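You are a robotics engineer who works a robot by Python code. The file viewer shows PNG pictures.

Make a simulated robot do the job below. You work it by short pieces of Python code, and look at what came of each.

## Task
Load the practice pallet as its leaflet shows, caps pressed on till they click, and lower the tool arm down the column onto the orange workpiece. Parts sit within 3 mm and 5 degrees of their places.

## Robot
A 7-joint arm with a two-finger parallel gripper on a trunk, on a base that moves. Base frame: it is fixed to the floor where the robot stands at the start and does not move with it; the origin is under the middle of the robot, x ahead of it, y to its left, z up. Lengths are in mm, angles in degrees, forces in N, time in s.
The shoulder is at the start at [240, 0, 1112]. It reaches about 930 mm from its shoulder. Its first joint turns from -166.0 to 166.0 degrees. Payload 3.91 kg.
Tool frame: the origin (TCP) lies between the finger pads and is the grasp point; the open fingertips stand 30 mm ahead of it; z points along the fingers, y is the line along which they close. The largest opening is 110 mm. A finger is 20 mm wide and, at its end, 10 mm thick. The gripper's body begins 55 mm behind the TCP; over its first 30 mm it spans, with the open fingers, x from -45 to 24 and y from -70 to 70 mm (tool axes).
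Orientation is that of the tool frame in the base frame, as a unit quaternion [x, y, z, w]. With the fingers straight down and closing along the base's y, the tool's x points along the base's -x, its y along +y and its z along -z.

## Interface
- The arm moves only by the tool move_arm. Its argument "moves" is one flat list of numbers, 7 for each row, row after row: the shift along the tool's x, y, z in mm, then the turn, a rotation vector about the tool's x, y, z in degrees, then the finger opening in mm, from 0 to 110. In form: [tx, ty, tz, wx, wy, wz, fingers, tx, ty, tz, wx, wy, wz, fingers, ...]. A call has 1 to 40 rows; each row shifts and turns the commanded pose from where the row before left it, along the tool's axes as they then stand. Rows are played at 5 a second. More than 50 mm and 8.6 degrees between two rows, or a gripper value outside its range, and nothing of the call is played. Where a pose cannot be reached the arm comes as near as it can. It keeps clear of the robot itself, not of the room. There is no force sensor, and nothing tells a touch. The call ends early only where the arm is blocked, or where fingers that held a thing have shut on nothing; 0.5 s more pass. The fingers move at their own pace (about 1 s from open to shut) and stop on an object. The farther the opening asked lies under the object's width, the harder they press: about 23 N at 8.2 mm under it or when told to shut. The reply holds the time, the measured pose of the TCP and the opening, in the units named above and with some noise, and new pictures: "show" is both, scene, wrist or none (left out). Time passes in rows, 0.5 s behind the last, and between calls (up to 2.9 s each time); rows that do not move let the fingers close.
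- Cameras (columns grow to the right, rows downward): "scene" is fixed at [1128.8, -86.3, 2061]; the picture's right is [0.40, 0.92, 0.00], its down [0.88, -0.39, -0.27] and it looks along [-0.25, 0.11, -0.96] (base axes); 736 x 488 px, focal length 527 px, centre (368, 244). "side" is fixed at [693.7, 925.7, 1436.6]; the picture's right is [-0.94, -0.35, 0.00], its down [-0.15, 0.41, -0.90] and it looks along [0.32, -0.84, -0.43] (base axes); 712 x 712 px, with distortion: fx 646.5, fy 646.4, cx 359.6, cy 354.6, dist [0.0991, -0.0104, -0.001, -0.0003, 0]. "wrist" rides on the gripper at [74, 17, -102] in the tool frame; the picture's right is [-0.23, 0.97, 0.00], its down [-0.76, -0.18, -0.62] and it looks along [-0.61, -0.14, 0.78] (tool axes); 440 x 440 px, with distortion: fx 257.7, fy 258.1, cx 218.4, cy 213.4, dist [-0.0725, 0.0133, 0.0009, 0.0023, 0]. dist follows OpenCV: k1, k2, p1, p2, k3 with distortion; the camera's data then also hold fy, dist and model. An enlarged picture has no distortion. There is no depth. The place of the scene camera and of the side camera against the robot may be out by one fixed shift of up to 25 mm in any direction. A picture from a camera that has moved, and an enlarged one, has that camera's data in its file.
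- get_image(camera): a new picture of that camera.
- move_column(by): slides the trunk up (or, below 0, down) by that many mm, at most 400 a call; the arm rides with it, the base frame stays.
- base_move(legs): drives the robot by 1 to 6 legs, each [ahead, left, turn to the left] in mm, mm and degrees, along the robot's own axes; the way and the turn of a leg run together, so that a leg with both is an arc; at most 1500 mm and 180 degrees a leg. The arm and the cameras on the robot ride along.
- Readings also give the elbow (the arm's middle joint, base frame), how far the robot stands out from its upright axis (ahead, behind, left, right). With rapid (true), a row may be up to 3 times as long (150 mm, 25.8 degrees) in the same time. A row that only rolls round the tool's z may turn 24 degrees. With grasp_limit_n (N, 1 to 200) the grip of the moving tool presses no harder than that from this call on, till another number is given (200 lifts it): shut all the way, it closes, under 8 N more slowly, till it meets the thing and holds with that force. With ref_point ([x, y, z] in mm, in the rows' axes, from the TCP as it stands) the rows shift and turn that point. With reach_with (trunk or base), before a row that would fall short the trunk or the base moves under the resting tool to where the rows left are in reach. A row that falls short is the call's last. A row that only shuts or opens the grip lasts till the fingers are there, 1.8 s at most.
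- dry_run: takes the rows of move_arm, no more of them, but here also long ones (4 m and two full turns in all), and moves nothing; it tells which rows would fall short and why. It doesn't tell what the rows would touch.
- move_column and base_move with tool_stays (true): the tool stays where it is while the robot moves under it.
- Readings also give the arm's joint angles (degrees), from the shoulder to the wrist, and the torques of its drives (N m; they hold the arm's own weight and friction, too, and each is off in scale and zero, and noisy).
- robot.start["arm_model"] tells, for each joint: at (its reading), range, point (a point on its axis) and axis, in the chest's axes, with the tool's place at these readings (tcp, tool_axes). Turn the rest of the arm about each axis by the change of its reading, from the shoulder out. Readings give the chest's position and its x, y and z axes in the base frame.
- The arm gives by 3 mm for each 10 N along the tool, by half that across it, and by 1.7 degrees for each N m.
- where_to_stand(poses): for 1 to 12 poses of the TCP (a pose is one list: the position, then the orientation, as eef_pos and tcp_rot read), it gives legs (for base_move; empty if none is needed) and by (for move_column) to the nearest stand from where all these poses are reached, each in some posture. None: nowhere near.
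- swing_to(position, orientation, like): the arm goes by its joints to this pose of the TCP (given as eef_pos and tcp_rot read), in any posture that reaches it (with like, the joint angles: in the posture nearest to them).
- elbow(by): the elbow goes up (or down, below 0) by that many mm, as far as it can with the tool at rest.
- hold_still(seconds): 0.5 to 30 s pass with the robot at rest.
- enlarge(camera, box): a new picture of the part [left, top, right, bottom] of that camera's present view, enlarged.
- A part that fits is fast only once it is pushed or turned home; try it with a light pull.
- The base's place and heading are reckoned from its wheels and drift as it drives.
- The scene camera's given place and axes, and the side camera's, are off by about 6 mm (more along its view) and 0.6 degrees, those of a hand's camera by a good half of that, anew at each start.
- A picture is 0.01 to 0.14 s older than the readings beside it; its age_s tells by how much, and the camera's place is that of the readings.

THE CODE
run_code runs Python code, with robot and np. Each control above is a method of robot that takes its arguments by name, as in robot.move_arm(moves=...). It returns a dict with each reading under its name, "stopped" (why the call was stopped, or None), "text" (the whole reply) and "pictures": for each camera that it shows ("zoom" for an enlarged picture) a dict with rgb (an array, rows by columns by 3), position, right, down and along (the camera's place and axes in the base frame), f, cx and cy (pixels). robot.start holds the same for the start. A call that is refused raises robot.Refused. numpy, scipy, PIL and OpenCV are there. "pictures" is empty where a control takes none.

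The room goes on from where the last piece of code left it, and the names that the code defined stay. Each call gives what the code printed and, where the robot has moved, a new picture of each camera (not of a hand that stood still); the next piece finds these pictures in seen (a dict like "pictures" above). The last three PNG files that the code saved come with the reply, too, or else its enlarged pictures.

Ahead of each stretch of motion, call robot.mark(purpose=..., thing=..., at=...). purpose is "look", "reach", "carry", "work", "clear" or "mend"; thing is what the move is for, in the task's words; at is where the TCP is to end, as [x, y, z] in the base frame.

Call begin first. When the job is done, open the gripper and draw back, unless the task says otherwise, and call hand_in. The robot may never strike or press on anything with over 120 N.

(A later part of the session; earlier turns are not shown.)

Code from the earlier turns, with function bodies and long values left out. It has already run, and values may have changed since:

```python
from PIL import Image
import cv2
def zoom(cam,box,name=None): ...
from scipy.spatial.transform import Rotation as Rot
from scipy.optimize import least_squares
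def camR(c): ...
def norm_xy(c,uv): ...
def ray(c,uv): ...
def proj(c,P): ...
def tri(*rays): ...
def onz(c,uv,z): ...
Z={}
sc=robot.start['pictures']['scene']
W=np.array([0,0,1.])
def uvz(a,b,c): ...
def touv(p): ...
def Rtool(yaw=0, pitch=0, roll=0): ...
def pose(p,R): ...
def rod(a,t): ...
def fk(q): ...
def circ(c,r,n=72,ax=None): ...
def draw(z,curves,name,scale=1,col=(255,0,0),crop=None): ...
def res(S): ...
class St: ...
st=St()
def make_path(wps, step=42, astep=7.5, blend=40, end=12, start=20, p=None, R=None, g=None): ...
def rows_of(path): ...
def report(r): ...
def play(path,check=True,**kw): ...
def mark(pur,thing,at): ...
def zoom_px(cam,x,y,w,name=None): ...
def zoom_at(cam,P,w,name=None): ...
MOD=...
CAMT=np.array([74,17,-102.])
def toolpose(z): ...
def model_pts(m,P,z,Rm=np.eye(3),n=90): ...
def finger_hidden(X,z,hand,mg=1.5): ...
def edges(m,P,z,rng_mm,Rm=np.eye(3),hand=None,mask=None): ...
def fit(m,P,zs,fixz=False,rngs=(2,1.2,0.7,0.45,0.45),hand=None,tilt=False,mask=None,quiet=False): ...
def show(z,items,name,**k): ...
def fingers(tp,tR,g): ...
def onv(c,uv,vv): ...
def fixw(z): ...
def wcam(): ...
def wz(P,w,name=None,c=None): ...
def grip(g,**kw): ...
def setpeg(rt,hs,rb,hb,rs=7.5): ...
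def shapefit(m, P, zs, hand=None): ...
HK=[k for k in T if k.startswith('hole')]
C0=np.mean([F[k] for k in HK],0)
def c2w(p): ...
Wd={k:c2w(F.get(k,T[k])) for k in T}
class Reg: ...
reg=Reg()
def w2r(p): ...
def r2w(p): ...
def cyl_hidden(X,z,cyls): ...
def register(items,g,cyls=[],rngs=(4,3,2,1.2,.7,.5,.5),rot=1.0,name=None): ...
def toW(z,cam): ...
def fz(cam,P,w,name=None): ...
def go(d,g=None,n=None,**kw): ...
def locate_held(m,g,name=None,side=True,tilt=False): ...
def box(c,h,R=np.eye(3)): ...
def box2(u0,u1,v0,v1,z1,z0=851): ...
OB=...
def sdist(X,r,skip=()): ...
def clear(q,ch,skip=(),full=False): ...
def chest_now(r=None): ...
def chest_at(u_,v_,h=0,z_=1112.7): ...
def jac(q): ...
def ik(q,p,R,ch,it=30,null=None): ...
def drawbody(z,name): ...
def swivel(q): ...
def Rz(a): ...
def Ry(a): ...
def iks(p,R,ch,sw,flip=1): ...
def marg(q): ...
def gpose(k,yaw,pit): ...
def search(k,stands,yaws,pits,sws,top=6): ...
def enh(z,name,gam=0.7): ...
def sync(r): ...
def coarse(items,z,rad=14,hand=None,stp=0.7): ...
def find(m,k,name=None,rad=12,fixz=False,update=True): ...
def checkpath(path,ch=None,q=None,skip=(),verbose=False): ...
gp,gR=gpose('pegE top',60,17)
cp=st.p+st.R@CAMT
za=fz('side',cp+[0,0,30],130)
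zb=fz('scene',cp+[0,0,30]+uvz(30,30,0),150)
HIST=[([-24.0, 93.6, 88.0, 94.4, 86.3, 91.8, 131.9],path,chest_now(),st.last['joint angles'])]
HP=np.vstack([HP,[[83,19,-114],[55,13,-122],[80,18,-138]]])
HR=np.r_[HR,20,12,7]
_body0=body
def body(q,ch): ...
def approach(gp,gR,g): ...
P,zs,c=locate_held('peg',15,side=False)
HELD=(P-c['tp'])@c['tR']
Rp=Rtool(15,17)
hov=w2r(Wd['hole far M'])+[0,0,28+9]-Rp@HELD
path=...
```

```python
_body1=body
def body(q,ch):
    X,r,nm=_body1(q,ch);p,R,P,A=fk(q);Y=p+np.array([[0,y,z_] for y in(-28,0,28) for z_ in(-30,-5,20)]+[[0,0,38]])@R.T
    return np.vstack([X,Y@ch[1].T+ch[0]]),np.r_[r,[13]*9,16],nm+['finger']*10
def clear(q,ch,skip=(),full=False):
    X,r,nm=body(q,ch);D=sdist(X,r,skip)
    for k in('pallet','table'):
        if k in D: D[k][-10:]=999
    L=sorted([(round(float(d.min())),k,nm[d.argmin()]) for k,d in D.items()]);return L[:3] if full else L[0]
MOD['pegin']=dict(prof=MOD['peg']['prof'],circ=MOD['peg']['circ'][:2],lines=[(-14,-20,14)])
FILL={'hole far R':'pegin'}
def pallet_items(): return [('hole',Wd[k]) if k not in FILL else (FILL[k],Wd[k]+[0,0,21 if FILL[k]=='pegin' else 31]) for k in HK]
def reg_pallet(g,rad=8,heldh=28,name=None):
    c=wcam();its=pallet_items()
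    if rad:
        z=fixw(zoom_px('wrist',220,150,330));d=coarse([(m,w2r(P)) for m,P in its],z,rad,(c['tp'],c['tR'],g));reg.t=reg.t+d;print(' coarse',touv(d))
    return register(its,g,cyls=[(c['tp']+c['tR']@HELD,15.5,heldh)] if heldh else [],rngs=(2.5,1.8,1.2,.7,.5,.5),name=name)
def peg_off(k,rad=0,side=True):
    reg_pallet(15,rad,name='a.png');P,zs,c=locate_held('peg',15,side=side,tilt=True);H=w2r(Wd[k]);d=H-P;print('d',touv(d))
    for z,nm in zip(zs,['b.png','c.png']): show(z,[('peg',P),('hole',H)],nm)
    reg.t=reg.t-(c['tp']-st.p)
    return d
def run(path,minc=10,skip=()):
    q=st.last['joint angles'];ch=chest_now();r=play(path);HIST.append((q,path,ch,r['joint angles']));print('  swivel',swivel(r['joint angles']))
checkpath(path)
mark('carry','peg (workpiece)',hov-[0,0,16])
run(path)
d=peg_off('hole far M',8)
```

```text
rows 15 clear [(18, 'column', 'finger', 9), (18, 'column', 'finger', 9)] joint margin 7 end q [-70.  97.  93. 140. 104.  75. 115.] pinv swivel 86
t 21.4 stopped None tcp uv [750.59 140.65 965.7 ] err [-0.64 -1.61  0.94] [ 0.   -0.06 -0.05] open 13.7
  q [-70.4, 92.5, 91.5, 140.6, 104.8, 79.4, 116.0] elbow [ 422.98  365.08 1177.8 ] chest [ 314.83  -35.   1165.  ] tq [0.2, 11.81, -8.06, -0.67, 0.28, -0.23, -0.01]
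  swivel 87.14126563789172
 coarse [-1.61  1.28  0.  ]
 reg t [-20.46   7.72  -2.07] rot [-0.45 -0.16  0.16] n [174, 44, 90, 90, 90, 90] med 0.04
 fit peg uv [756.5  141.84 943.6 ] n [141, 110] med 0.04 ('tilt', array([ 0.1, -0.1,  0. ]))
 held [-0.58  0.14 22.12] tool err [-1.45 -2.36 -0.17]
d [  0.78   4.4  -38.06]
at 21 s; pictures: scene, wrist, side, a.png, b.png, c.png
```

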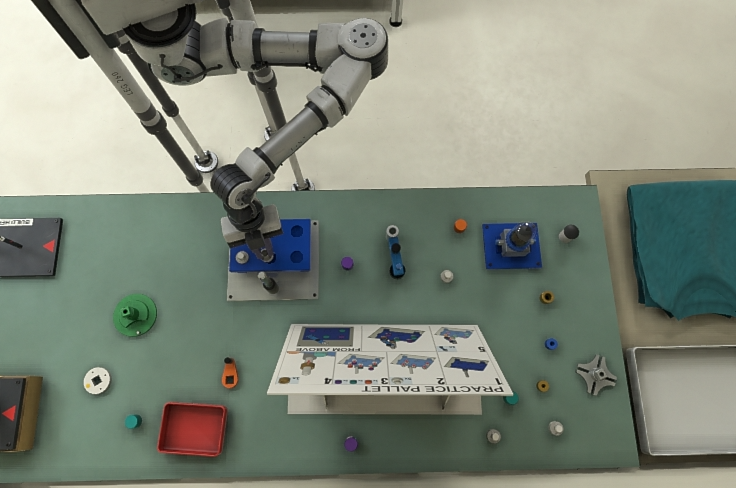

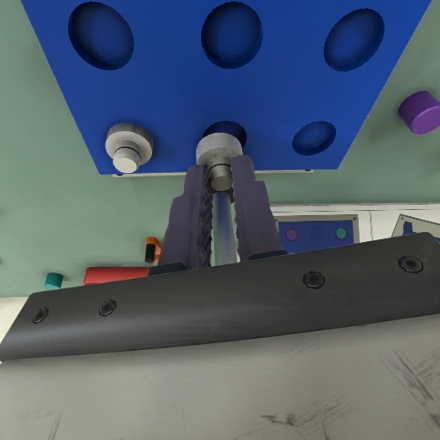

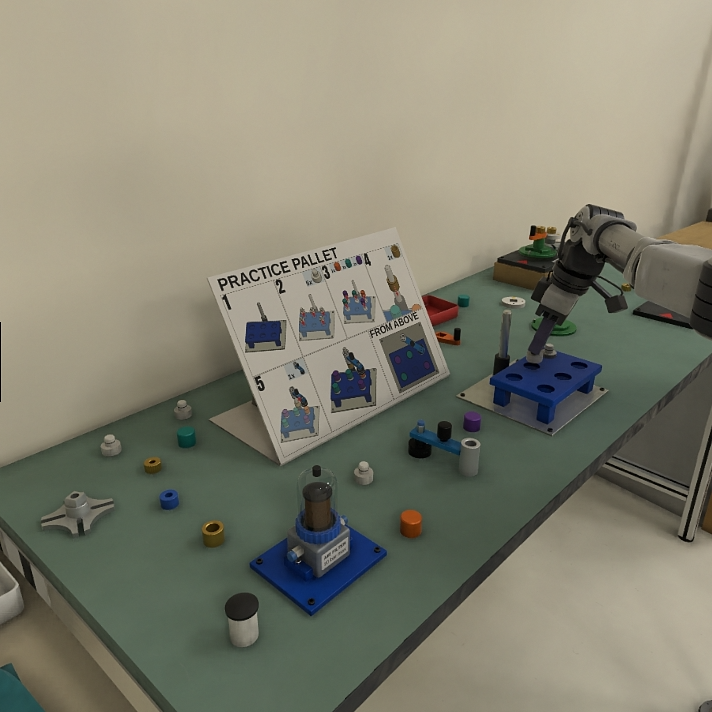

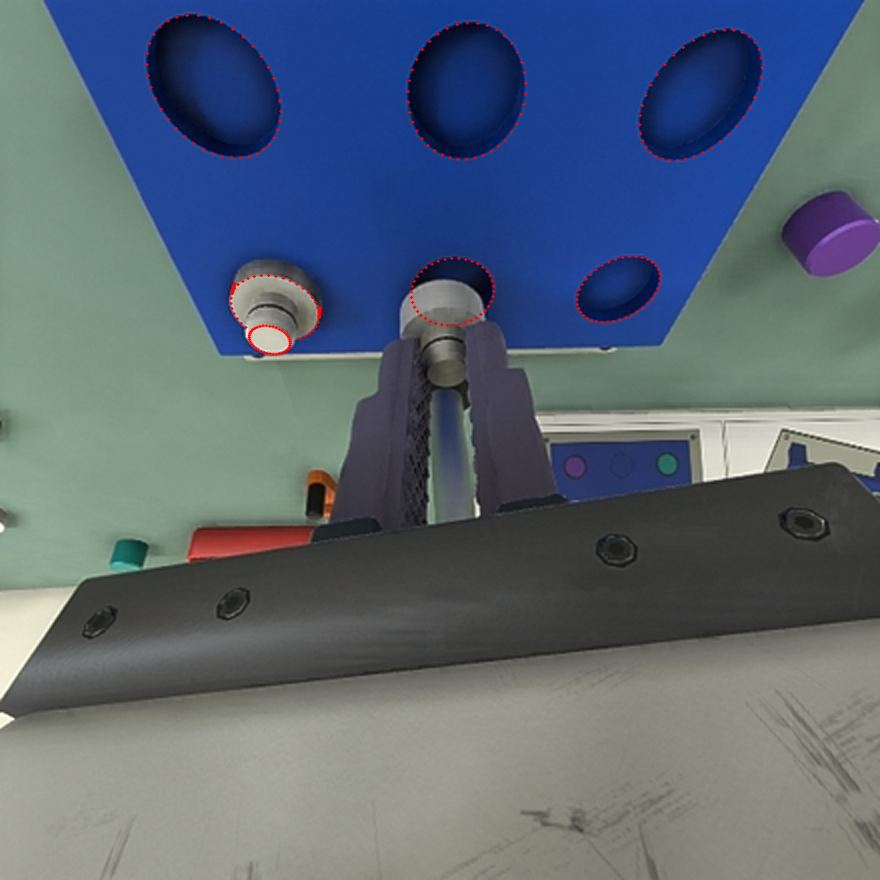

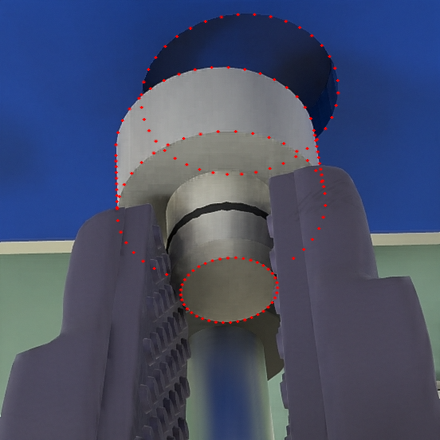

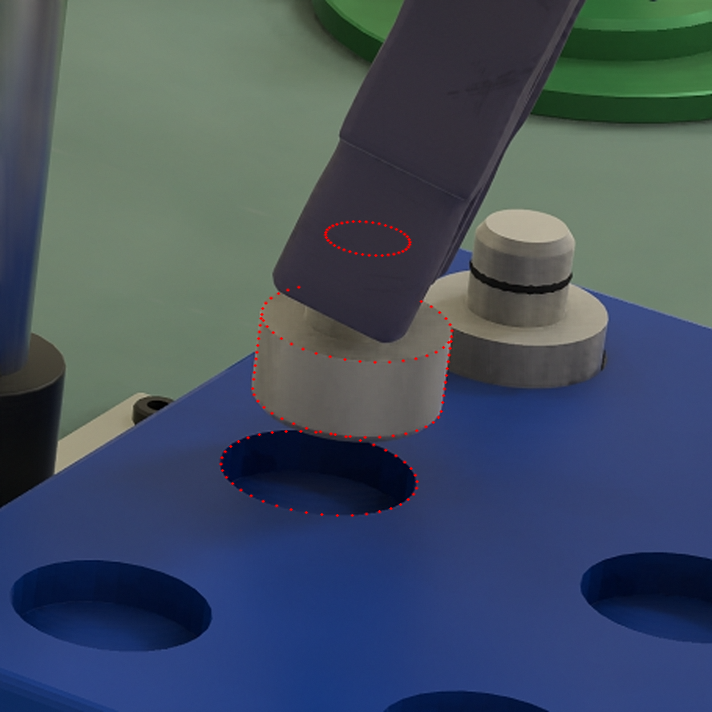

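```python
def down(d,dz,n=None):
    dxy=d*[1,1,0];n=n or max(2,int(np.ceil(dz/4.5)));f=np.linspace(0,1,n+1)[1:]**1.25
    return play([(st.p+dxy-[0,0,dz*a],st.R,st.g) for a in f])
def seat_peg(k,d,side=True):
    if np.hypot(*d[:2])>1.2 or -d[2]-28>7:
        down(d,-d[2]-28-2.5);d=peg_off(k,side=side)
    assert np.hypot(*d[:2])<2.2 and 28<-d[2]<36
    down(d,-d[2]-21+0.3);return peg_off(k,side=side)
HELD=np.array([-0.58,0.14,22.12])
d=seat_peg('hole far M',d)
```

```text
t 22.1 stopped None tcp uv [750.13 145.12 960.7 ] err [-1.87 -1.54  3.5 ] [-0.1  -0.09 -0.07] open 13.7
  q [-70.9, 92.1, 92.4, 140.1, 105.6, 78.8, 116.8] elbow [ 418.45  365.04 1179.9 ] chest [ 314.83  -35.   1165.  ] tq [0.1, 12.05, -7.62, 0.24, 0.41, -0.22, -0.06]
 reg t [-20.91   8.28  -1.86] rot [-0.42 -0.11  0.09] n [175, 36, 90, 90, 89, 90] med 0.05
 fit peg uv [757.56 147.47 937.53] n [142, 82] med 0.06 ('tilt', array([0.01, 0.1 , 0.  ]))
 held [-1.03  0.06 23.02] tool err [-1.85 -1.23  2.06]
d [ -0.73  -0.71 -31.81]
t 23.1 stopped None tcp uv [750.47 144.06 949.2 ] err [-0.81 -1.89  3.11] [-0.1  -0.09 -0.07] open 13.7
  q [-70.8, 91.5, 94.3, 140.0, 107.6, 78.1, 116.6] elbow [ 418.88  368.69 1169.6 ] chest [ 314.73  -35.04 1165.  ] tq [0.82, 11.73, -6.83, 0.0, 0.46, -0.14, -0.09]
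 reg t [-20.65   8.95  -1.87] rot [-0.3  -0.06  0.13] n [175, 0, 90, 89, 89, 90] med 0.04
 fit peg uv [757.36 148.03 926.65] n [98, 63] med 0.04 ('tilt', array([ 0.04, -0.16,  0.  ]))
 held [-0.98  0.05 22.85] tool err [-1.2   0.06  2.14]
d [ -0.27  -0.58 -20.96]
at 23 s; pictures: scene, wrist, side, a.png, b.png, c.png
```

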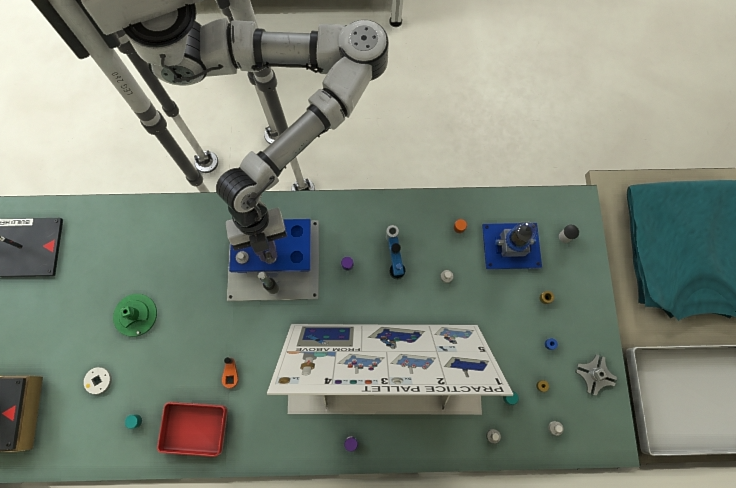

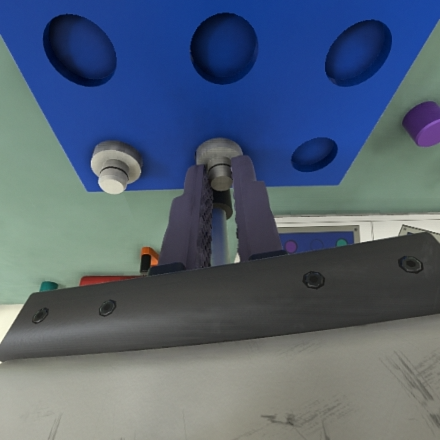

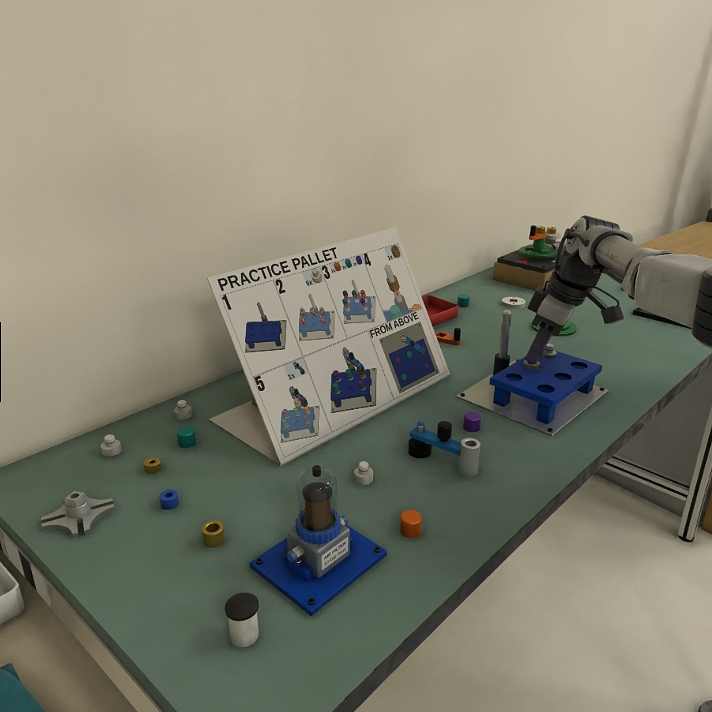

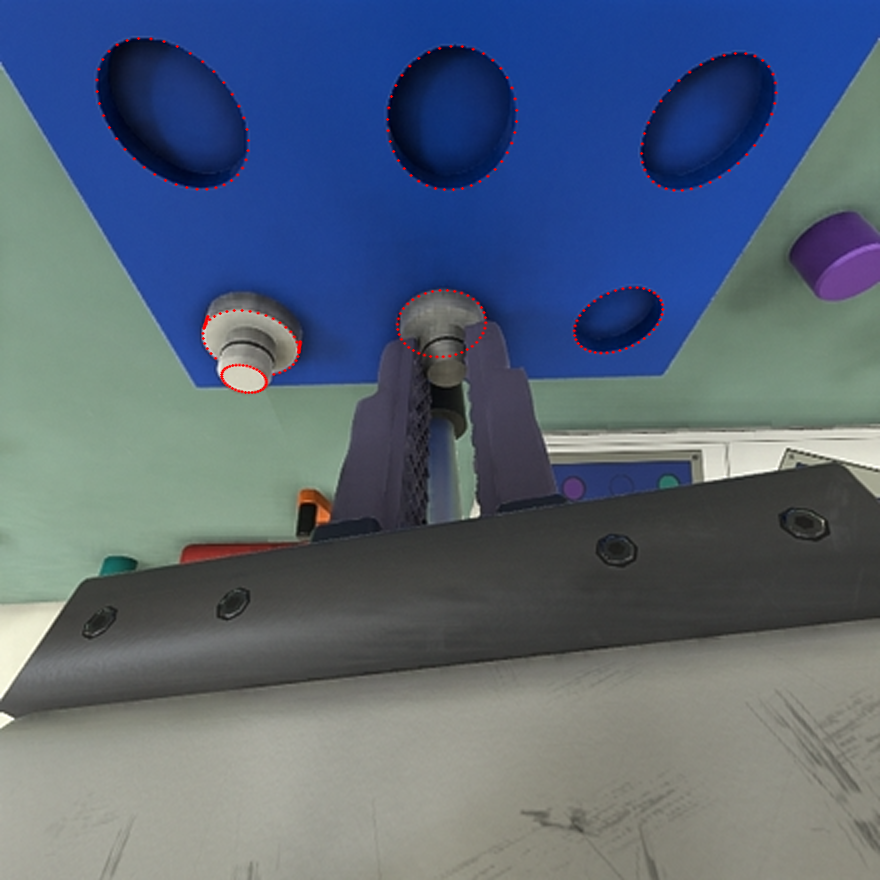

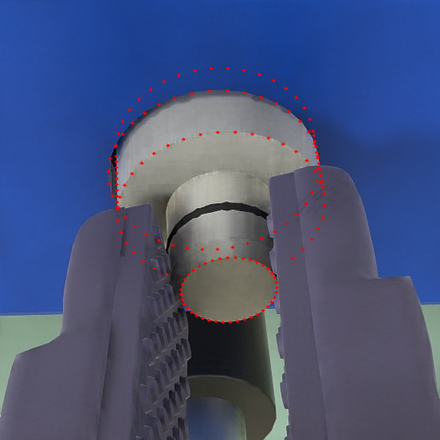

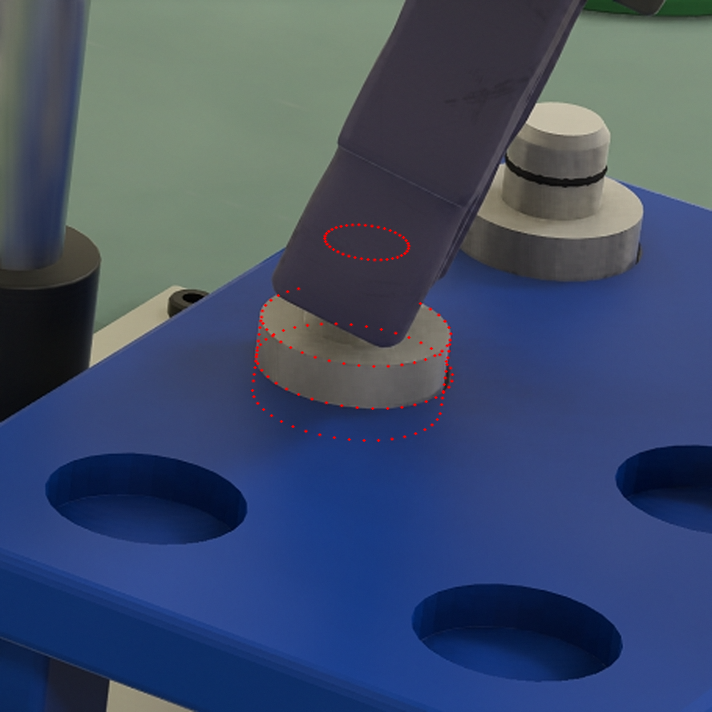

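```python
FILL['hole far M']='pegin'
def resync(c=None):
    c=c or wcam();e=c['tp']-st.p;st.p=st.p+e;reg.t=reg.t+e
resync()
gp,gR=gpose('pegB top',60,0)
path=make_path([(st.p+uvz(-8,0,55),st.R,38),(gp+uvz(-5,-25,100),gR,38),(gp+[0,0,32],gR,38)],blend=40)
checkpath(path)
mark('clear','peg (workpiece)',st.p+uvz(-8,0,55));grip(38)
mark('reach','peg (workpiece)',gp);run(path)
P=find('peg','pegB top','a.png',rad=8);resync()
gp,gR=gpose('pegB top',60,0);print(st.R.T@(gp-st.p))
```

```text
rows 15 clear [(34, 'column', 'finger', 0), (34, 'column', 'finger', 0)] joint margin 7 end q [-59.  89.  94.  55.  89.  86. 147.] pinv swivel 87
t 24.1 stopped None tcp uv [749.57 144.66 947.4 ] err [-0.51 -1.34 -0.83] [-0.1  -0.09 -0.07] open 37.8
  q [-70.8, 91.4, 94.5, 140.0, 107.8, 78.0, 116.5] elbow [ 414.93  365.42 1171.4 ] chest [ 314.73  -35.04 1165.  ] tq [0.12, 12.08, -7.18, -0.76, 0.33, -0.14, 0.08]
t 27.6 stopped None tcp uv [799.5  550.08 926.8 ] err [2.15 1.78 0.32] [-0.1  -0.24  0.05] open 37.8
  q [-58.7, 88.8, 93.9, 54.5, 88.6, 86.0, 147.1] elbow [ 494.68  354.42 1156.7 ] chest [ 314.7   -34.95 1165.2 ] tq [-0.16, 23.13, -7.6, -0.83, 0.14, -0.08, -0.03]
  swivel 87.08086719505842
 fit peg uv [799.04 547.07 878.55] n [220] med 0.03 
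 moved [ 1.69 -1.24  2.06] in tool [ 2.06 -0.9  47.78] tool err [ 1.85  1.15 -0.16]
[ 2.15 -1.05 29.77]
at 28 s; pictures: scene, wrist, side, a.png
```

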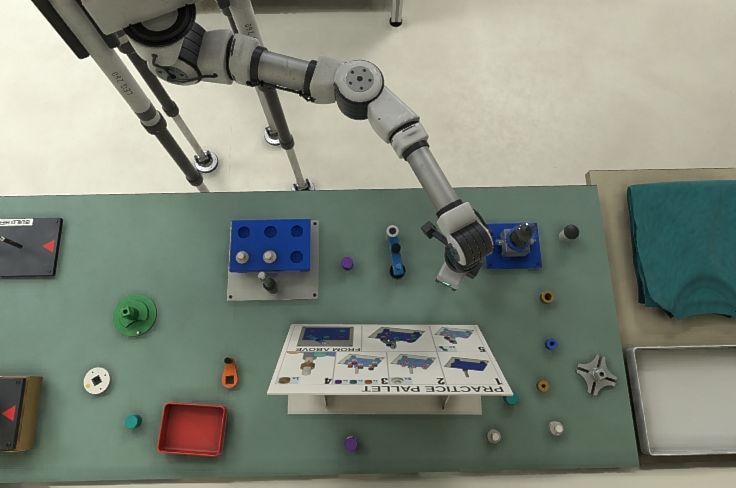

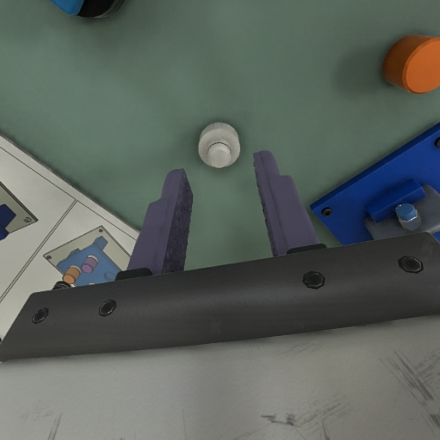

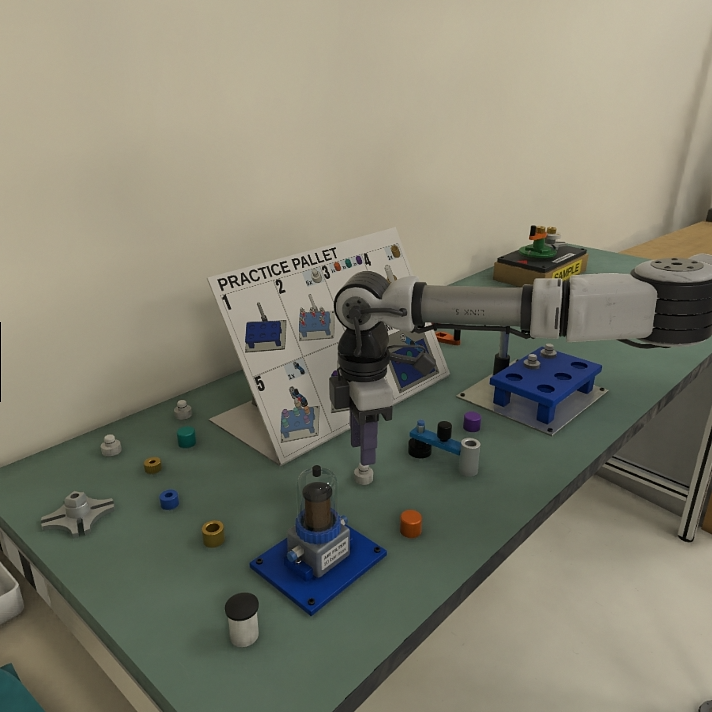

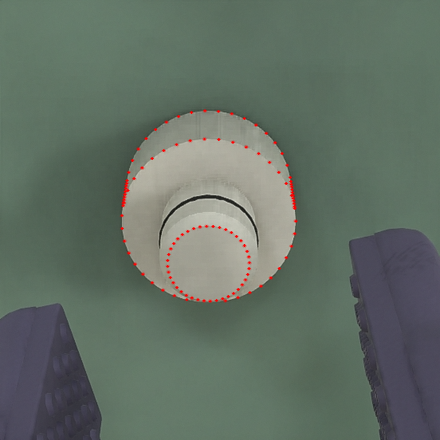

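```python
approach(gp,gR,32);grip(0)
HELD=(w2r(Wd['pegB top'])-st.p)@st.R
P,zs,c=locate_held('peg',15,side=False);HELD=(P-c['tp'])@c['tR']
assert 12<st.last['opening']<16
reg.t=uvz(-20.6,8.3,-1.9);reg.R=Rot.from_rotvec(uvz(-.2,-.1,.13),degrees=True).as_matrix()
OB['toolarm']=box2(700,830,400,448,919)
Rp=Rtool(10,0);hov=w2r(Wd['hole far L'])+[0,0,28+7]-Rp@HELD
path=make_path([(st.p+uvz(0,-5,110),st.R,0),(hov+uvz(0,5,50),Rp,0,40),(hov,Rp,0)],blend=55)
checkpath(path)
mark('carry','peg (workpiece)',hov-[0,0,14]);run(path)
d=peg_off('hole far L',6)
```

```text
t 28.6 stopped None tcp uv [799.06 548.28 897.8 ] err [0.02 1.21 1.25] [-0.01 -0.16  0.05] open 32.1
  q [-58.5, 86.7, 95.1, 54.2, 89.6, 83.8, 147.0] elbow [ 493.57  354.5  1138.8 ] chest [ 314.79  -34.91 1165.2 ] tq [0.31, 22.64, -7.35, -0.29, 0.07, -0.1, 0.02]
t 29.1 stopped None tcp uv [799.06 548.28 897.7 ] err [0.02 1.21 1.15] [-0.01 -0.16  0.05] open 13.4
  q [-58.5, 86.7, 95.1, 54.2, 89.6, 83.8, 147.1] elbow [ 493.57  354.5  1138.8 ] chest [ 314.73  -35.04 1165.2 ] tq [-0.21, 22.01, -7.09, -0.43, 0.0, 0.02, -0.03]
 fit peg uv [799.04 547.82 878.73] n [110] med 0.02 
 held [ 0.59  0.11 18.78] tool err [0.4  1.23 0.96]
rows 14 clear [(23, 'column', 'hand', 13), (23, 'column', 'hand', 13)] joint margin 23 end q [-69.  93.  92. 123.  89.  87. 139.] pinv swivel 86
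t 32.3 stopped None tcp uv [757.18 207.3  958.4 ] err [-0.42  0.51 -0.85] [-0.22 -0.06  0.08] open 13.3
  q [-68.8, 92.3, 91.2, 123.1, 88.6, 87.6, 138.5] elbow [ 430.62  365.99 1180.1 ] chest [ 314.7   -34.95 1164.9 ] tq [-0.06, 14.0, -8.49, -0.61, -0.02, 0.04, 0.08]
  swivel 87.4068500961503
 coarse [-0.48  0.12  0.  ]
 reg t [-20.93   8.09  -2.06] rot [-0.79  0.37  0.03] n [175, 172, 34, 90, 87] med 0.08
 fit peg uv [757.3  206.25 939.05] n [117, 86] med 0.07 ('tilt', array([-0.38,  0.61,  0.  ]))
 held [ 0.02 -0.02 19.87] tool err [-0.3  -0.45 -0.32]
d [ -0.52   0.28 -34.61]
at 32 s; pictures: scene, wrist, side, a.png, b.png, c.png
```

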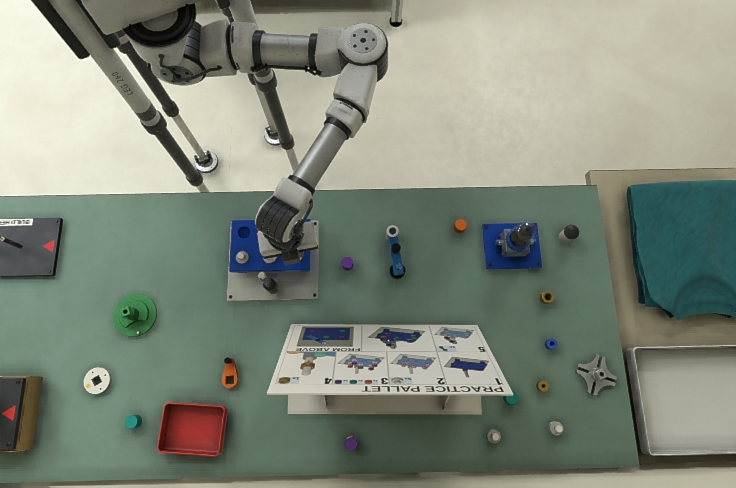

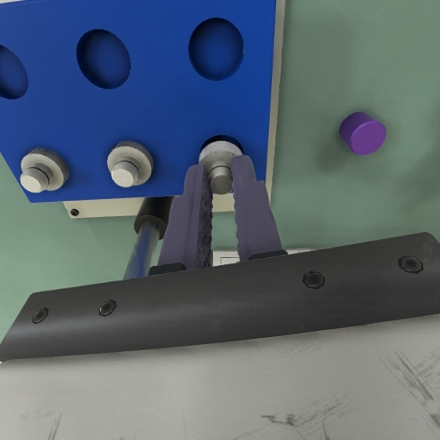

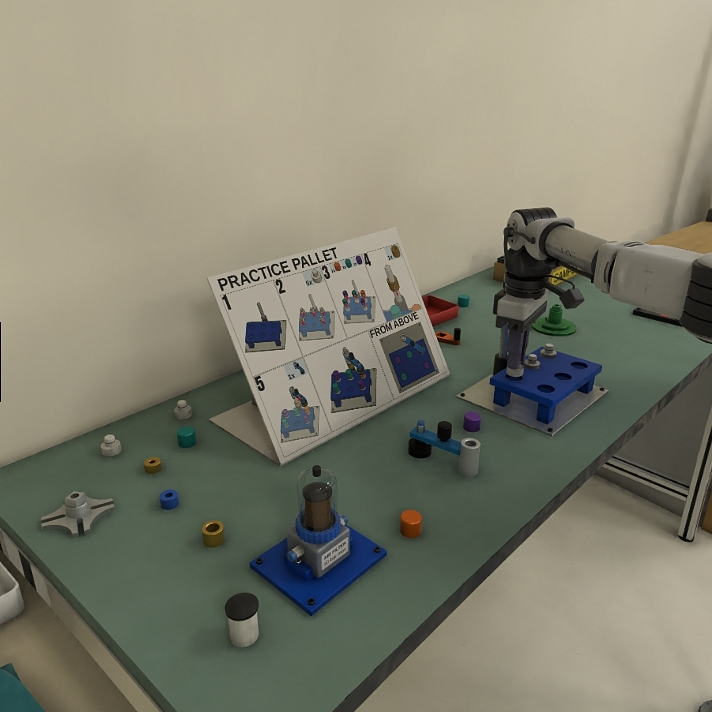

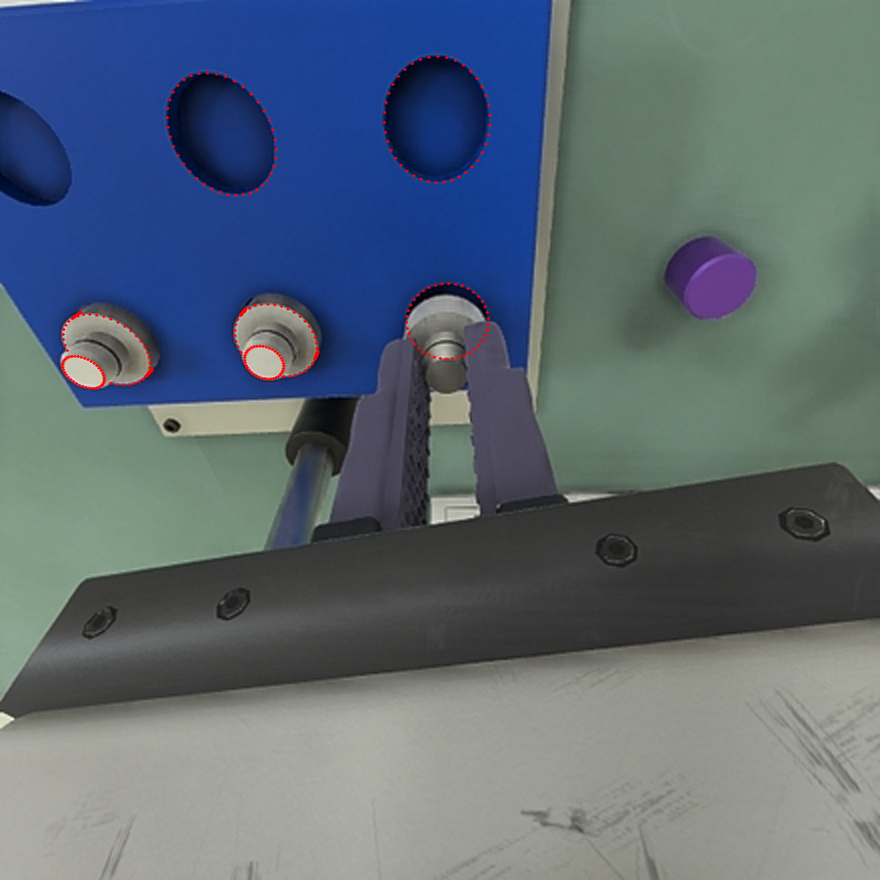

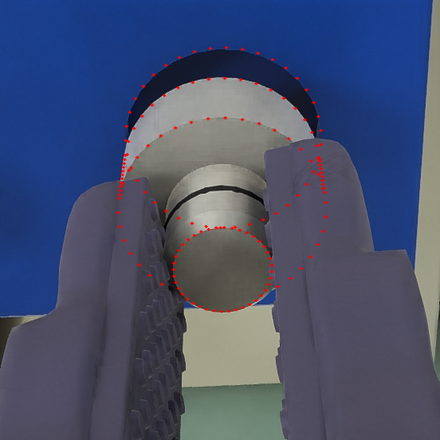

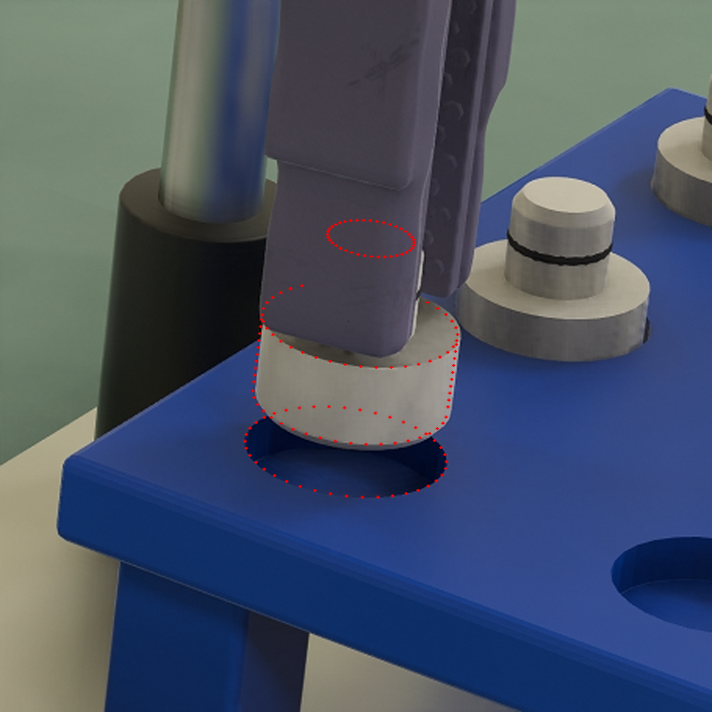

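```python
def register(items,g,cyls=[],rngs=(4,3,2,1.2,.7,.5,.5),rot=1.0,name=None):
    c=wcam();zs=[];its=[]
    for m,P in items:
        x,y=proj(c,w2r(P)-[0,0,0 if m=='hole' else 12])[0]
        if 0<x<440 and 0<y<270: zs.append(wz(w2r(P)-[0,0,0 if m=='hole' else 12],110,c=c));its.append((m,P))
    hand=(c['tp'],c['tR'],g)
    for rg in rngs:
        E=[]
        for (m,P),z in zip(its,zs):
            oc=cyls+[(w2r(Q),15,26) for mm,Q in items if mm!='hole' and Q is not P]
            E.append(edges(m,w2r(P),z,rg,hand=hand,mask=lambda a,X:~cyl_hidden(X+w2r(P),z,oc)))
        cc=w2r(C0);acc=Rot.from_matrix(reg.R).as_rotvec(degrees=True)-uvz(-.15,-.05,0)
        def f(x):
            Rx=Rot.from_rotvec(x[3:],degrees=True).as_matrix()
            return np.concatenate([((proj(z,(X+w2r(P)-cc)@Rx.T+cc+x[:3])-e)*n).sum(1)*k*(1 if m=='hole' else .25) for (m,P),z,(X,e,n,k) in zip(its,zs,E) if len(X)]+[x[:3]*.02]+[(x[3:]+acc)*np.array([.15,.15,.005])]*20)
        so=least_squares(f,np.zeros(6),loss='cauchy',f_scale=max(rg/4,.1))
        reg.R=Rot.from_rotvec(so.x[3:],degrees=True).as_matrix()@reg.R;reg.t=reg.t+so.x[:3]
    print(' reg t',touv(reg.t),'rot',touv(Rot.from_matrix(reg.R).as_rotvec(degrees=True)),'n',[len(e[0]) for e in E],'med %.2f'%np.median(abs(so.fun)))
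    if name: show(fixw(zoom_px('wrist',220,220,440)),[(m,w2r(P)) for m,P in its],name)
    return c
d=peg_off('hole far L')
d=seat_peg('hole far L',d)
```

```text
reg t [-20.93   8.02  -2.03] rot [-0.29 -0.1   0.08] n [177, 145, 33, 50, 90, 87] med 0.04
 fit peg uv [756.77 206.28 940.  ] n [122, 80] med 0.04 ('tilt', array([-0.26,  0.14,  0.  ]))
 held [ 0.53  0.1  18.92] tool err [-0.3  -0.45 -0.32]
d [ -0.05   0.21 -34.75]
t 33.5 stopped None tcp uv [757.16 205.78 947.2 ] err [-0.39 -1.22  2.01] [-0.22 -0.06  0.08] open 13.3
  q [-68.8, 91.5, 92.9, 123.2, 90.2, 86.6, 138.4] elbow [ 432.07  364.32 1172.9 ] chest [ 314.73  -35.04 1164.9 ] tq [1.09, 13.09, -8.21, -0.7, 0.09, -0.07, -0.1]
 reg t [-19.97   8.41  -2.31] rot [-0.64  0.06  0.14] n [179, 167, 0, 90, 86] med 0.03
 fit peg uv [757.46 206.39 925.75] n [76, 31] med 0.06 ('tilt', array([-2.85, -1.48,  0.  ]))
 held [ 0.14 -0.06 19.54] tool err [-0.   -0.45  0.1 ]
d [  0.16   0.53 -21.24]
at 34 s; pictures: scene, wrist, side, a.png, b.png, c.png
```

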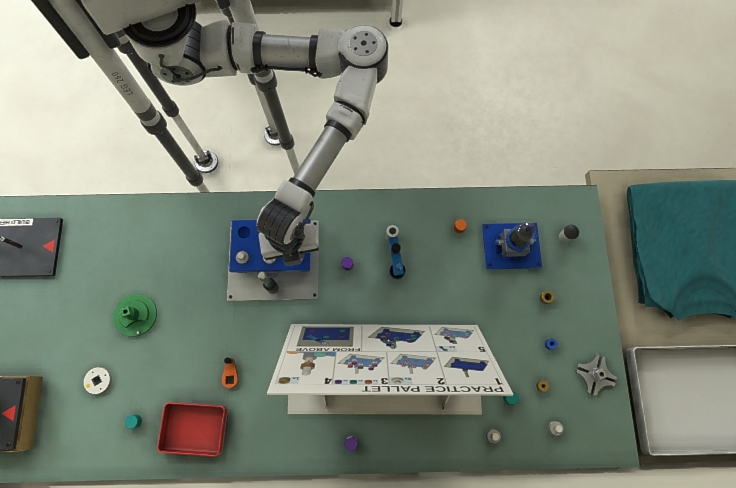

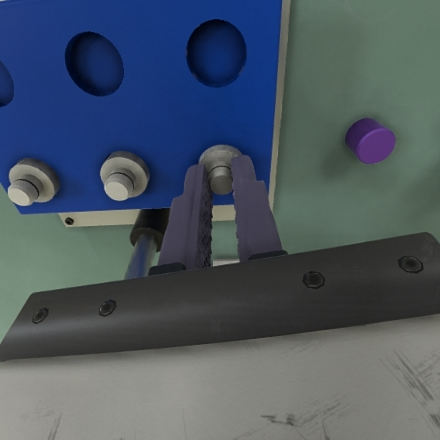

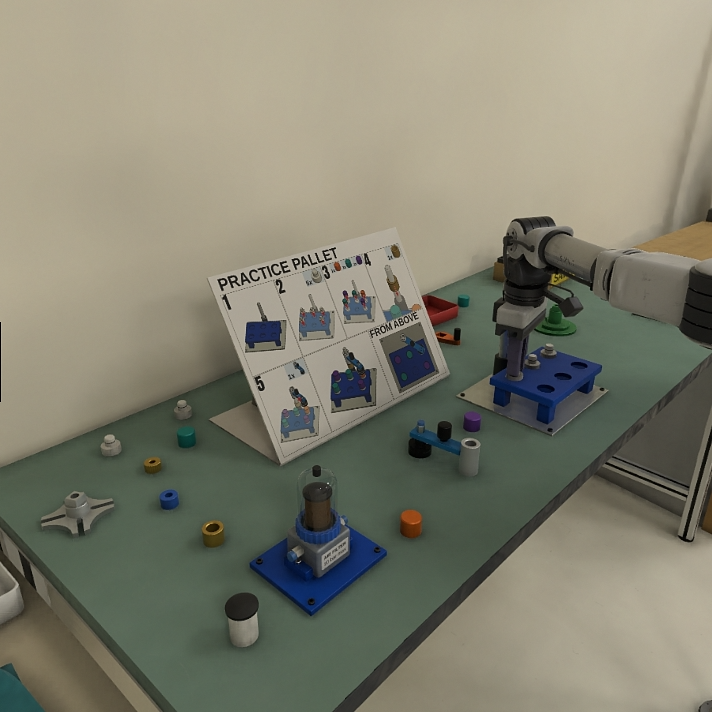

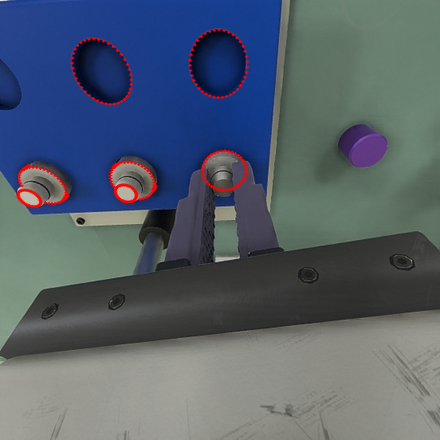

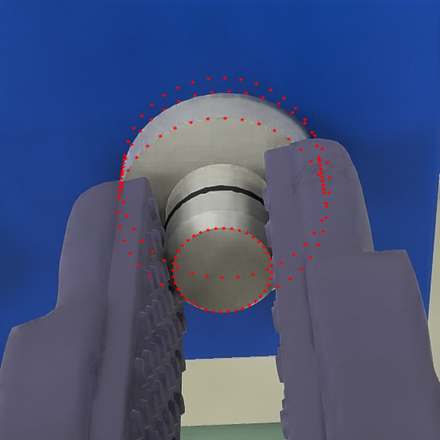

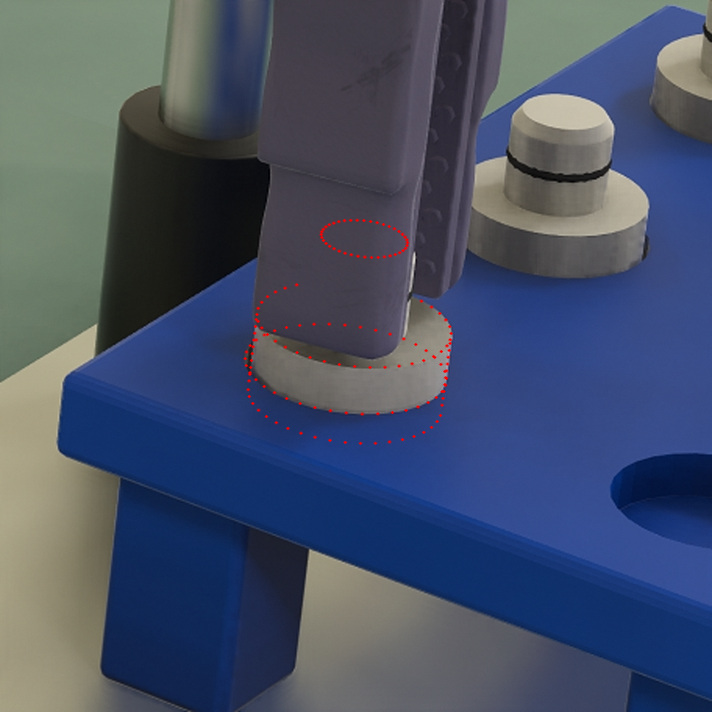

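```python
FILL['hole far L']='pegin';resync()
za=zoom('scene',[30,0,330,200]);
im0=cv2.resize(sc['rgb'][0:200,100:400],(736,490),interpolation=cv2.INTER_CUBIC)
Image.fromarray(im0).save('a.png');Image.fromarray(za['rgb']).save('b.png');print(st.last['robot x, y, heading'],st.last['chest position'])
```

```text
[137.1, -154.7, 0.3] [277.1, -153.3, 1164.9]
at 34 s; pictures: a.png, b.png
```

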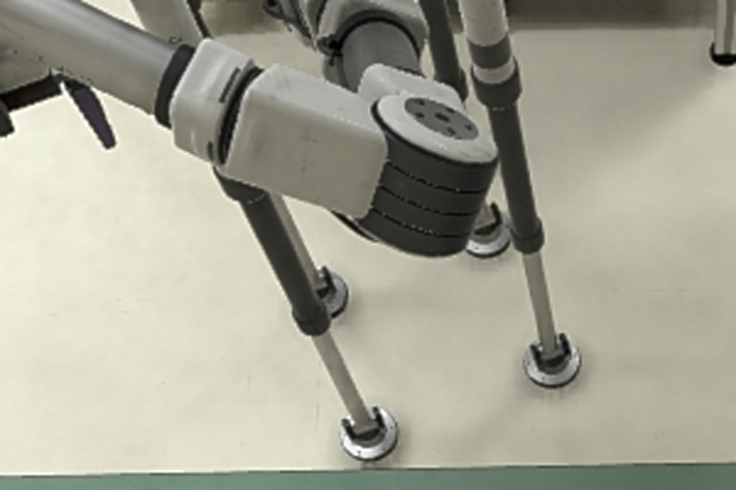

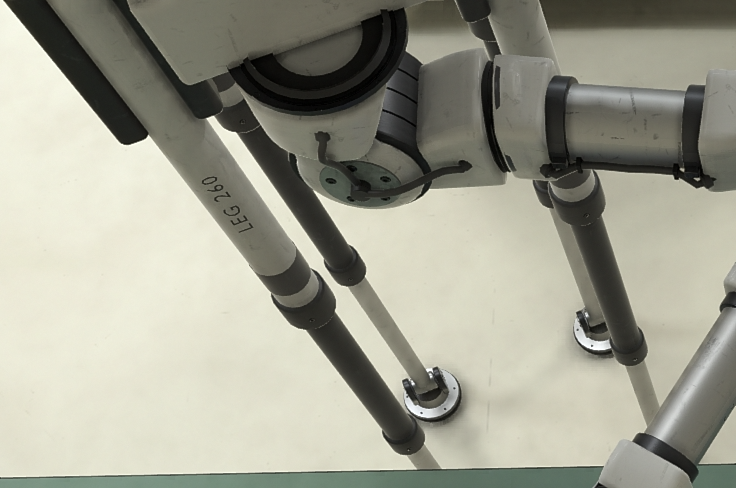

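```python
def a2s(x,y): return (100+(x+.5)*300/736-.5,(y+.5)*200/490-.5)
def plane(c,a,b,off):
    o,d1=ray(c,a);_,d2=ray(c,b);n=np.cross(d1,d2);n/=np.linalg.norm(n);return n,n@(c2w(o)+off)
for nm,l0,l1 in[('right front',[(367,430),(150,0)],[(427,468),(72,0)]),('left front',[(549,355),(483,0)],[(648,410),(514,0)])]:
    n0,d0=plane(sc,a2s(*l0[0]),a2s(*l0[1]),uvz(-16,6.5,-2));n1,d1=plane(za,*l1,uvz(-20.6,8.3,-2)-[137,-154,0])
    for zz in(0,400,850,1100): print(nm,zz,np.linalg.solve([n0,n1,W],[d0,d1,zz]))
def ikw(q,p,R,ch,w):
    q=np.array(q,float);pl=ch[1].T@(p-ch[0]);Rl=ch[1].T@R
    for i in range(10):
        a,B,J=jac(q);e=np.r_[(pl-a)/1000,Rot.from_matrix(Rl@B.T).as_rotvec()*.3]
        if np.linalg.norm(e)<1e-5: break
        q=q+np.degrees(w*(J.T@np.linalg.solve((J*w)@J.T,e)))
    return q
for q,pth,ch,qe in HIST:
    out=[]
    for w in([1]*7,[1,1,1,1,3,3,3],[.3,.3,1,1,1,1,1],[1,1,1,1,.3,.3,.3]):
        qq=q
        for p_,R_,g_ in pth: qq=ikw(qq,p_,R_,ch,np.array(w,float))
        out.append(round(swivel(qq),1))
    print(round(swivel(q),1),'->',round(swivel(qe),1),out)
for u_ in (620,640):
    o=search('purple2 top',[(u_,322+dv,0,1165) for dv in(160,240,300,360)],[0,-20],[0,1,2],[38,44,50,56],top=5)
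```

```text
right front 0 [ 118.05 -176.73    0.  ]
right front 400 [ 113.48 -171.12  400.  ]
right front 850 [ 108.34 -164.81  850.  ]
right front 1100 [ 105.49 -161.3  1100.  ]
left front 0 [121.49 157.5    0.  ]
left front 400 [114.32 158.03 400.  ]
left front 850 [106.26 158.62 850.  ]
left front 1100 [ 101.78  158.95 1100.  ]
88.7 -> 82.7 [np.float64(83.6), np.float64(86.4), np.float64(82.5), np.float64(80.2)]
82.5 -> 87.1 [np.float64(85.8), np.float64(82.7), np.float64(89.2), np.float64(88.6)]
87.1 -> 87.1 [np.float64(87.1), np.float64(88.3), np.float64(86.3), np.float64(85.8)]
87.0 -> 87.4 [np.float64(86.5), np.float64(85.1), np.float64(88.5), np.float64(87.9)]
purple2 top
   (15, 'leaf', 'wrist') (620, 482, 0, 1165) 0 1 38 [-13. 117. 137.  90.  54.  49. 128.]
   (15, 'leaf', 'wrist') (620, 482, 0, 1165) -20 1 38 [-13. 117. 137.  90.  54.  49. 148.]
   (15, 'leaf', 'wrist') (620, 562, 0, 1165) 0 1 38 [ -2. 115. 138.  82.  52.  52. 124.]
   (15, 'leaf', 'wrist') (620, 562, 0, 1165) 0 1 44 [ -5. 112. 132.  82.  58.  55. 122.]
   (15, 'leaf', 'wrist') (620, 562, 0, 1165) 0 1 50 [ -8. 109. 127.  82.  64.  58. 119.]
purple2 top
   (18, 'wall', 'wrist') (640, 622, 0, 1165) 0 1 50 [ -1. 108. 127.  80.  63.  59. 114.]
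   (17, 'wall', 'wrist') (640, 562, 0, 1165) 0 1 44 [ -6. 113. 131.  87.  59.  53. 118.]
   (17, 'wall', 'wrist') (640, 562, 0, 1165) 0 1 50 [ -9. 110. 126.  87.  65.  57. 116.]
   (17, 'leaf', 'fore') (640, 562, 0, 1165) 0 1 56 [-12. 107. 121.  87.  70.  61. 114.]
   (17, 'leaf', 'wrist') (640, 562, 0, 1165) 0 2 38 [ -3. 116. 137.  88.  55.  49. 120.]
at 34 s; pictures: none, as the robot has not moved
```

```python
SP=(630,590,0,1165);chP=chest_at(*SP);ch=chest_now()
gp,gR=gpose('pegD top',25,0)
qD=iks(gp+uvz(-20,0,190),gR,chP,54);print(qD,marg(qD))
p_,R_,_,_=fk(qD);swp=ch[1]@p_+ch[0];swR=ch[1]@chP[1].T@gR;print(touv(swp))
lift=make_path([(st.p+uvz(0,0,50),st.R,38),(st.p+uvz(0,35,115),st.R,38)],end=25);checkpath(lift)
qs=iks(*lift[-1][:2],ch,87)
for a in np.linspace(0,1,6):
    q=qs+(qD-qs)*a;print(touv(ch[1]@fk(q)[0]+ch[0]),clear(q,ch))
def leg_to(b0,b1):
    # b=(x,y,heading deg) in the base frame
    th=np.radians(b1[2]-b0[2]);d=(Rz(-b0[2])@[b1[0]-b0[0],b1[1]-b0[1],0])[:2]
    if abs(th)>1e-6: d=np.linalg.solve(np.array([[np.sin(th),-(1-np.cos(th))],[1-np.cos(th),np.sin(th)]])/th,d)
    return [float(d[0]),float(d[1]),float(np.degrees(th))]
def sim_legs(b,legs,q,zc):
    b=np.array(b,float);worst=(999,)
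    for L in legs:
        for i in range(40):
            b[:2]+=(Rz(b[2]+L[2]/80)@[L[0]/40,L[1]/40,0])[:2];b[2]+=L[2]/40
            c_=(np.array([b[0],b[1],zc])+Rz(b[2])@[140,0,0],Rz(b[2]));worst=min(worst,clear(q,c_)+(i,))
        print('  leg',np.round(L,1),'->',touv([b[0],b[1],0]),b[2],worst)
def base_now():
    ch=chest_now();p=ch[0]-ch[1]@[140,0,0];return [p[0],p[1],st.last['robot x, y, heading'][2]]
b0=base_now();b1=[*uvz(230,530,0)[:2],-22.6];b2=[*uvz(390,590,0)[:2],-22.6]
legs=[leg_to(b0,b1),leg_to(b1,b2)];sim_legs(b0,legs,qD,1165)
```

```text
[-68.06 125.48 104.6   97.86  55.24  73.57 135.07] -1.4823848768723025
[ 784.92  349.79 1079.14]
rows 5 clear [(24, 'column', 'hand', 0), (24, 'column', 'hand', 0)] joint margin 20 end q [-71.  99.  80. 117.  77.  95. 145.] pinv swivel 88
[ 757.45  241.6  1060.31] (73, 'column', 'finger')
[ 763.6   254.17 1055.43] (76, 'column', 'finger')
[ 769.42  271.37 1053.91] (87, 'column', 'finger')
[ 775.01  293.2  1056.65] (107, 'column', 'finger')
[ 780.27  319.49 1064.68] (127, 'toolarm', 'finger')
[ 784.92  349.79 1079.14] (123, 'toolarm', 'finger')
  leg [167.4 602.4 -22.9] -> [230. 530.   0.] -22.600000000000012 (67, 'leaf', 'finger', 36)
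  leg [160.  60.   0.] -> [390. 590.   0.] -22.600000000000012 (55, 'leaf', 'hand', 17)
at 34 s; pictures: none, as the robot has not moved
```

```python
qD=iks(gp+uvz(-20,0,145),gR,chP,55);print(qD,marg(qD))
p_,R_,_,_=fk(qD);swp=ch[1]@p_+ch[0];swR=ch[1]@chP[1].T@gR;sim_legs(b0,legs,qD,1165)
lift=make_path([(st.p+uvz(0,0,50),st.R,38),(st.p+uvz(0,45,105),st.R,38)],end=25)
mark('clear','peg (workpiece)',lift[-1][0]);grip(38);run(lift)
mark('reach','peg (workpiece)',gp)
r=robot.swing_to(position=[float(x) for x in swp],orientation=[float(x) for x in Rot.from_matrix(swR).as_quat()],like=[float(x) for x in qD])
st.R=swR;sync(r)
sim_legs(base_now(),legs,r['joint angles'],r['chest position'][2])
```

```text
[-67.01 121.77 107.54  99.77  59.62  70.01 132.75] 2.234430486275471
  leg [167.4 602.4 -22.9] -> [230. 530.   0.] -22.600000000000012 (48, 'leaf', 'finger', 34)
  leg [160.  60.   0.] -> [390. 590.   0.] -22.600000000000012 (44, 'leaf', 'hand', 14)
t 34.3 stopped None tcp uv [757.2  205.68 947.2 ] err [-0.34 -0.87  1.91] [-0.22 -0.06  0.08] open 37.6
  q [-68.8, 91.5, 92.9, 123.2, 90.2, 86.6, 138.4] elbow [ 432.07  364.32 1172.9 ] chest [ 314.73  -35.04 1164.8 ] tq [-0.02, 13.99, -8.01, 0.1, 0.06, -0.01, 0.02]
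t 35.7 stopped None tcp uv [ 756.28  247.98 1051.4 ] err [-1.27 -3.57  1.11] [-0.19 -0.17  0.08] open 37.6
  q [-71.8, 97.7, 80.5, 117.2, 78.7, 94.6, 146.3] elbow [ 409.88  361.69 1217.  ] chest [ 314.73  -35.04 1164.6 ] tq [0.06, 14.88, -8.56, -1.88, 0.08, 0.06, -0.07]
  swivel 88.29322535002692
t 37.1 stopped None tcp uv [ 785.93  349.79 1034.7 ] err [0.49 0.05 0.86] [-0.09 -0.07  0.05] open 37.6
  q [-68.8, 115.7, 101.2, 99.7, 65.8, 75.6, 129.5] elbow [ 429.32  334.25 1314.8 ] chest [ 314.73  -35.04 1164.7 ] tq [0.09, 15.57, -8.81, -2.71, 0.14, -0.14, -0.05]
  base [186.02 -90.13   0.  ] 0.3 [771.0, 340.0, 370.0, 340.0] swivel 63.312826147001786
  leg [167.4 602.4 -22.9] -> [230. 530.   0.] -22.600000000000012 (47, 'leaf', 'finger', 34)
  leg [160.  60.   0.] -> [390. 590.   0.] -22.600000000000012 (44, 'leaf', 'hand', 13)
at 37 s; pictures: scene, wrist, side
```

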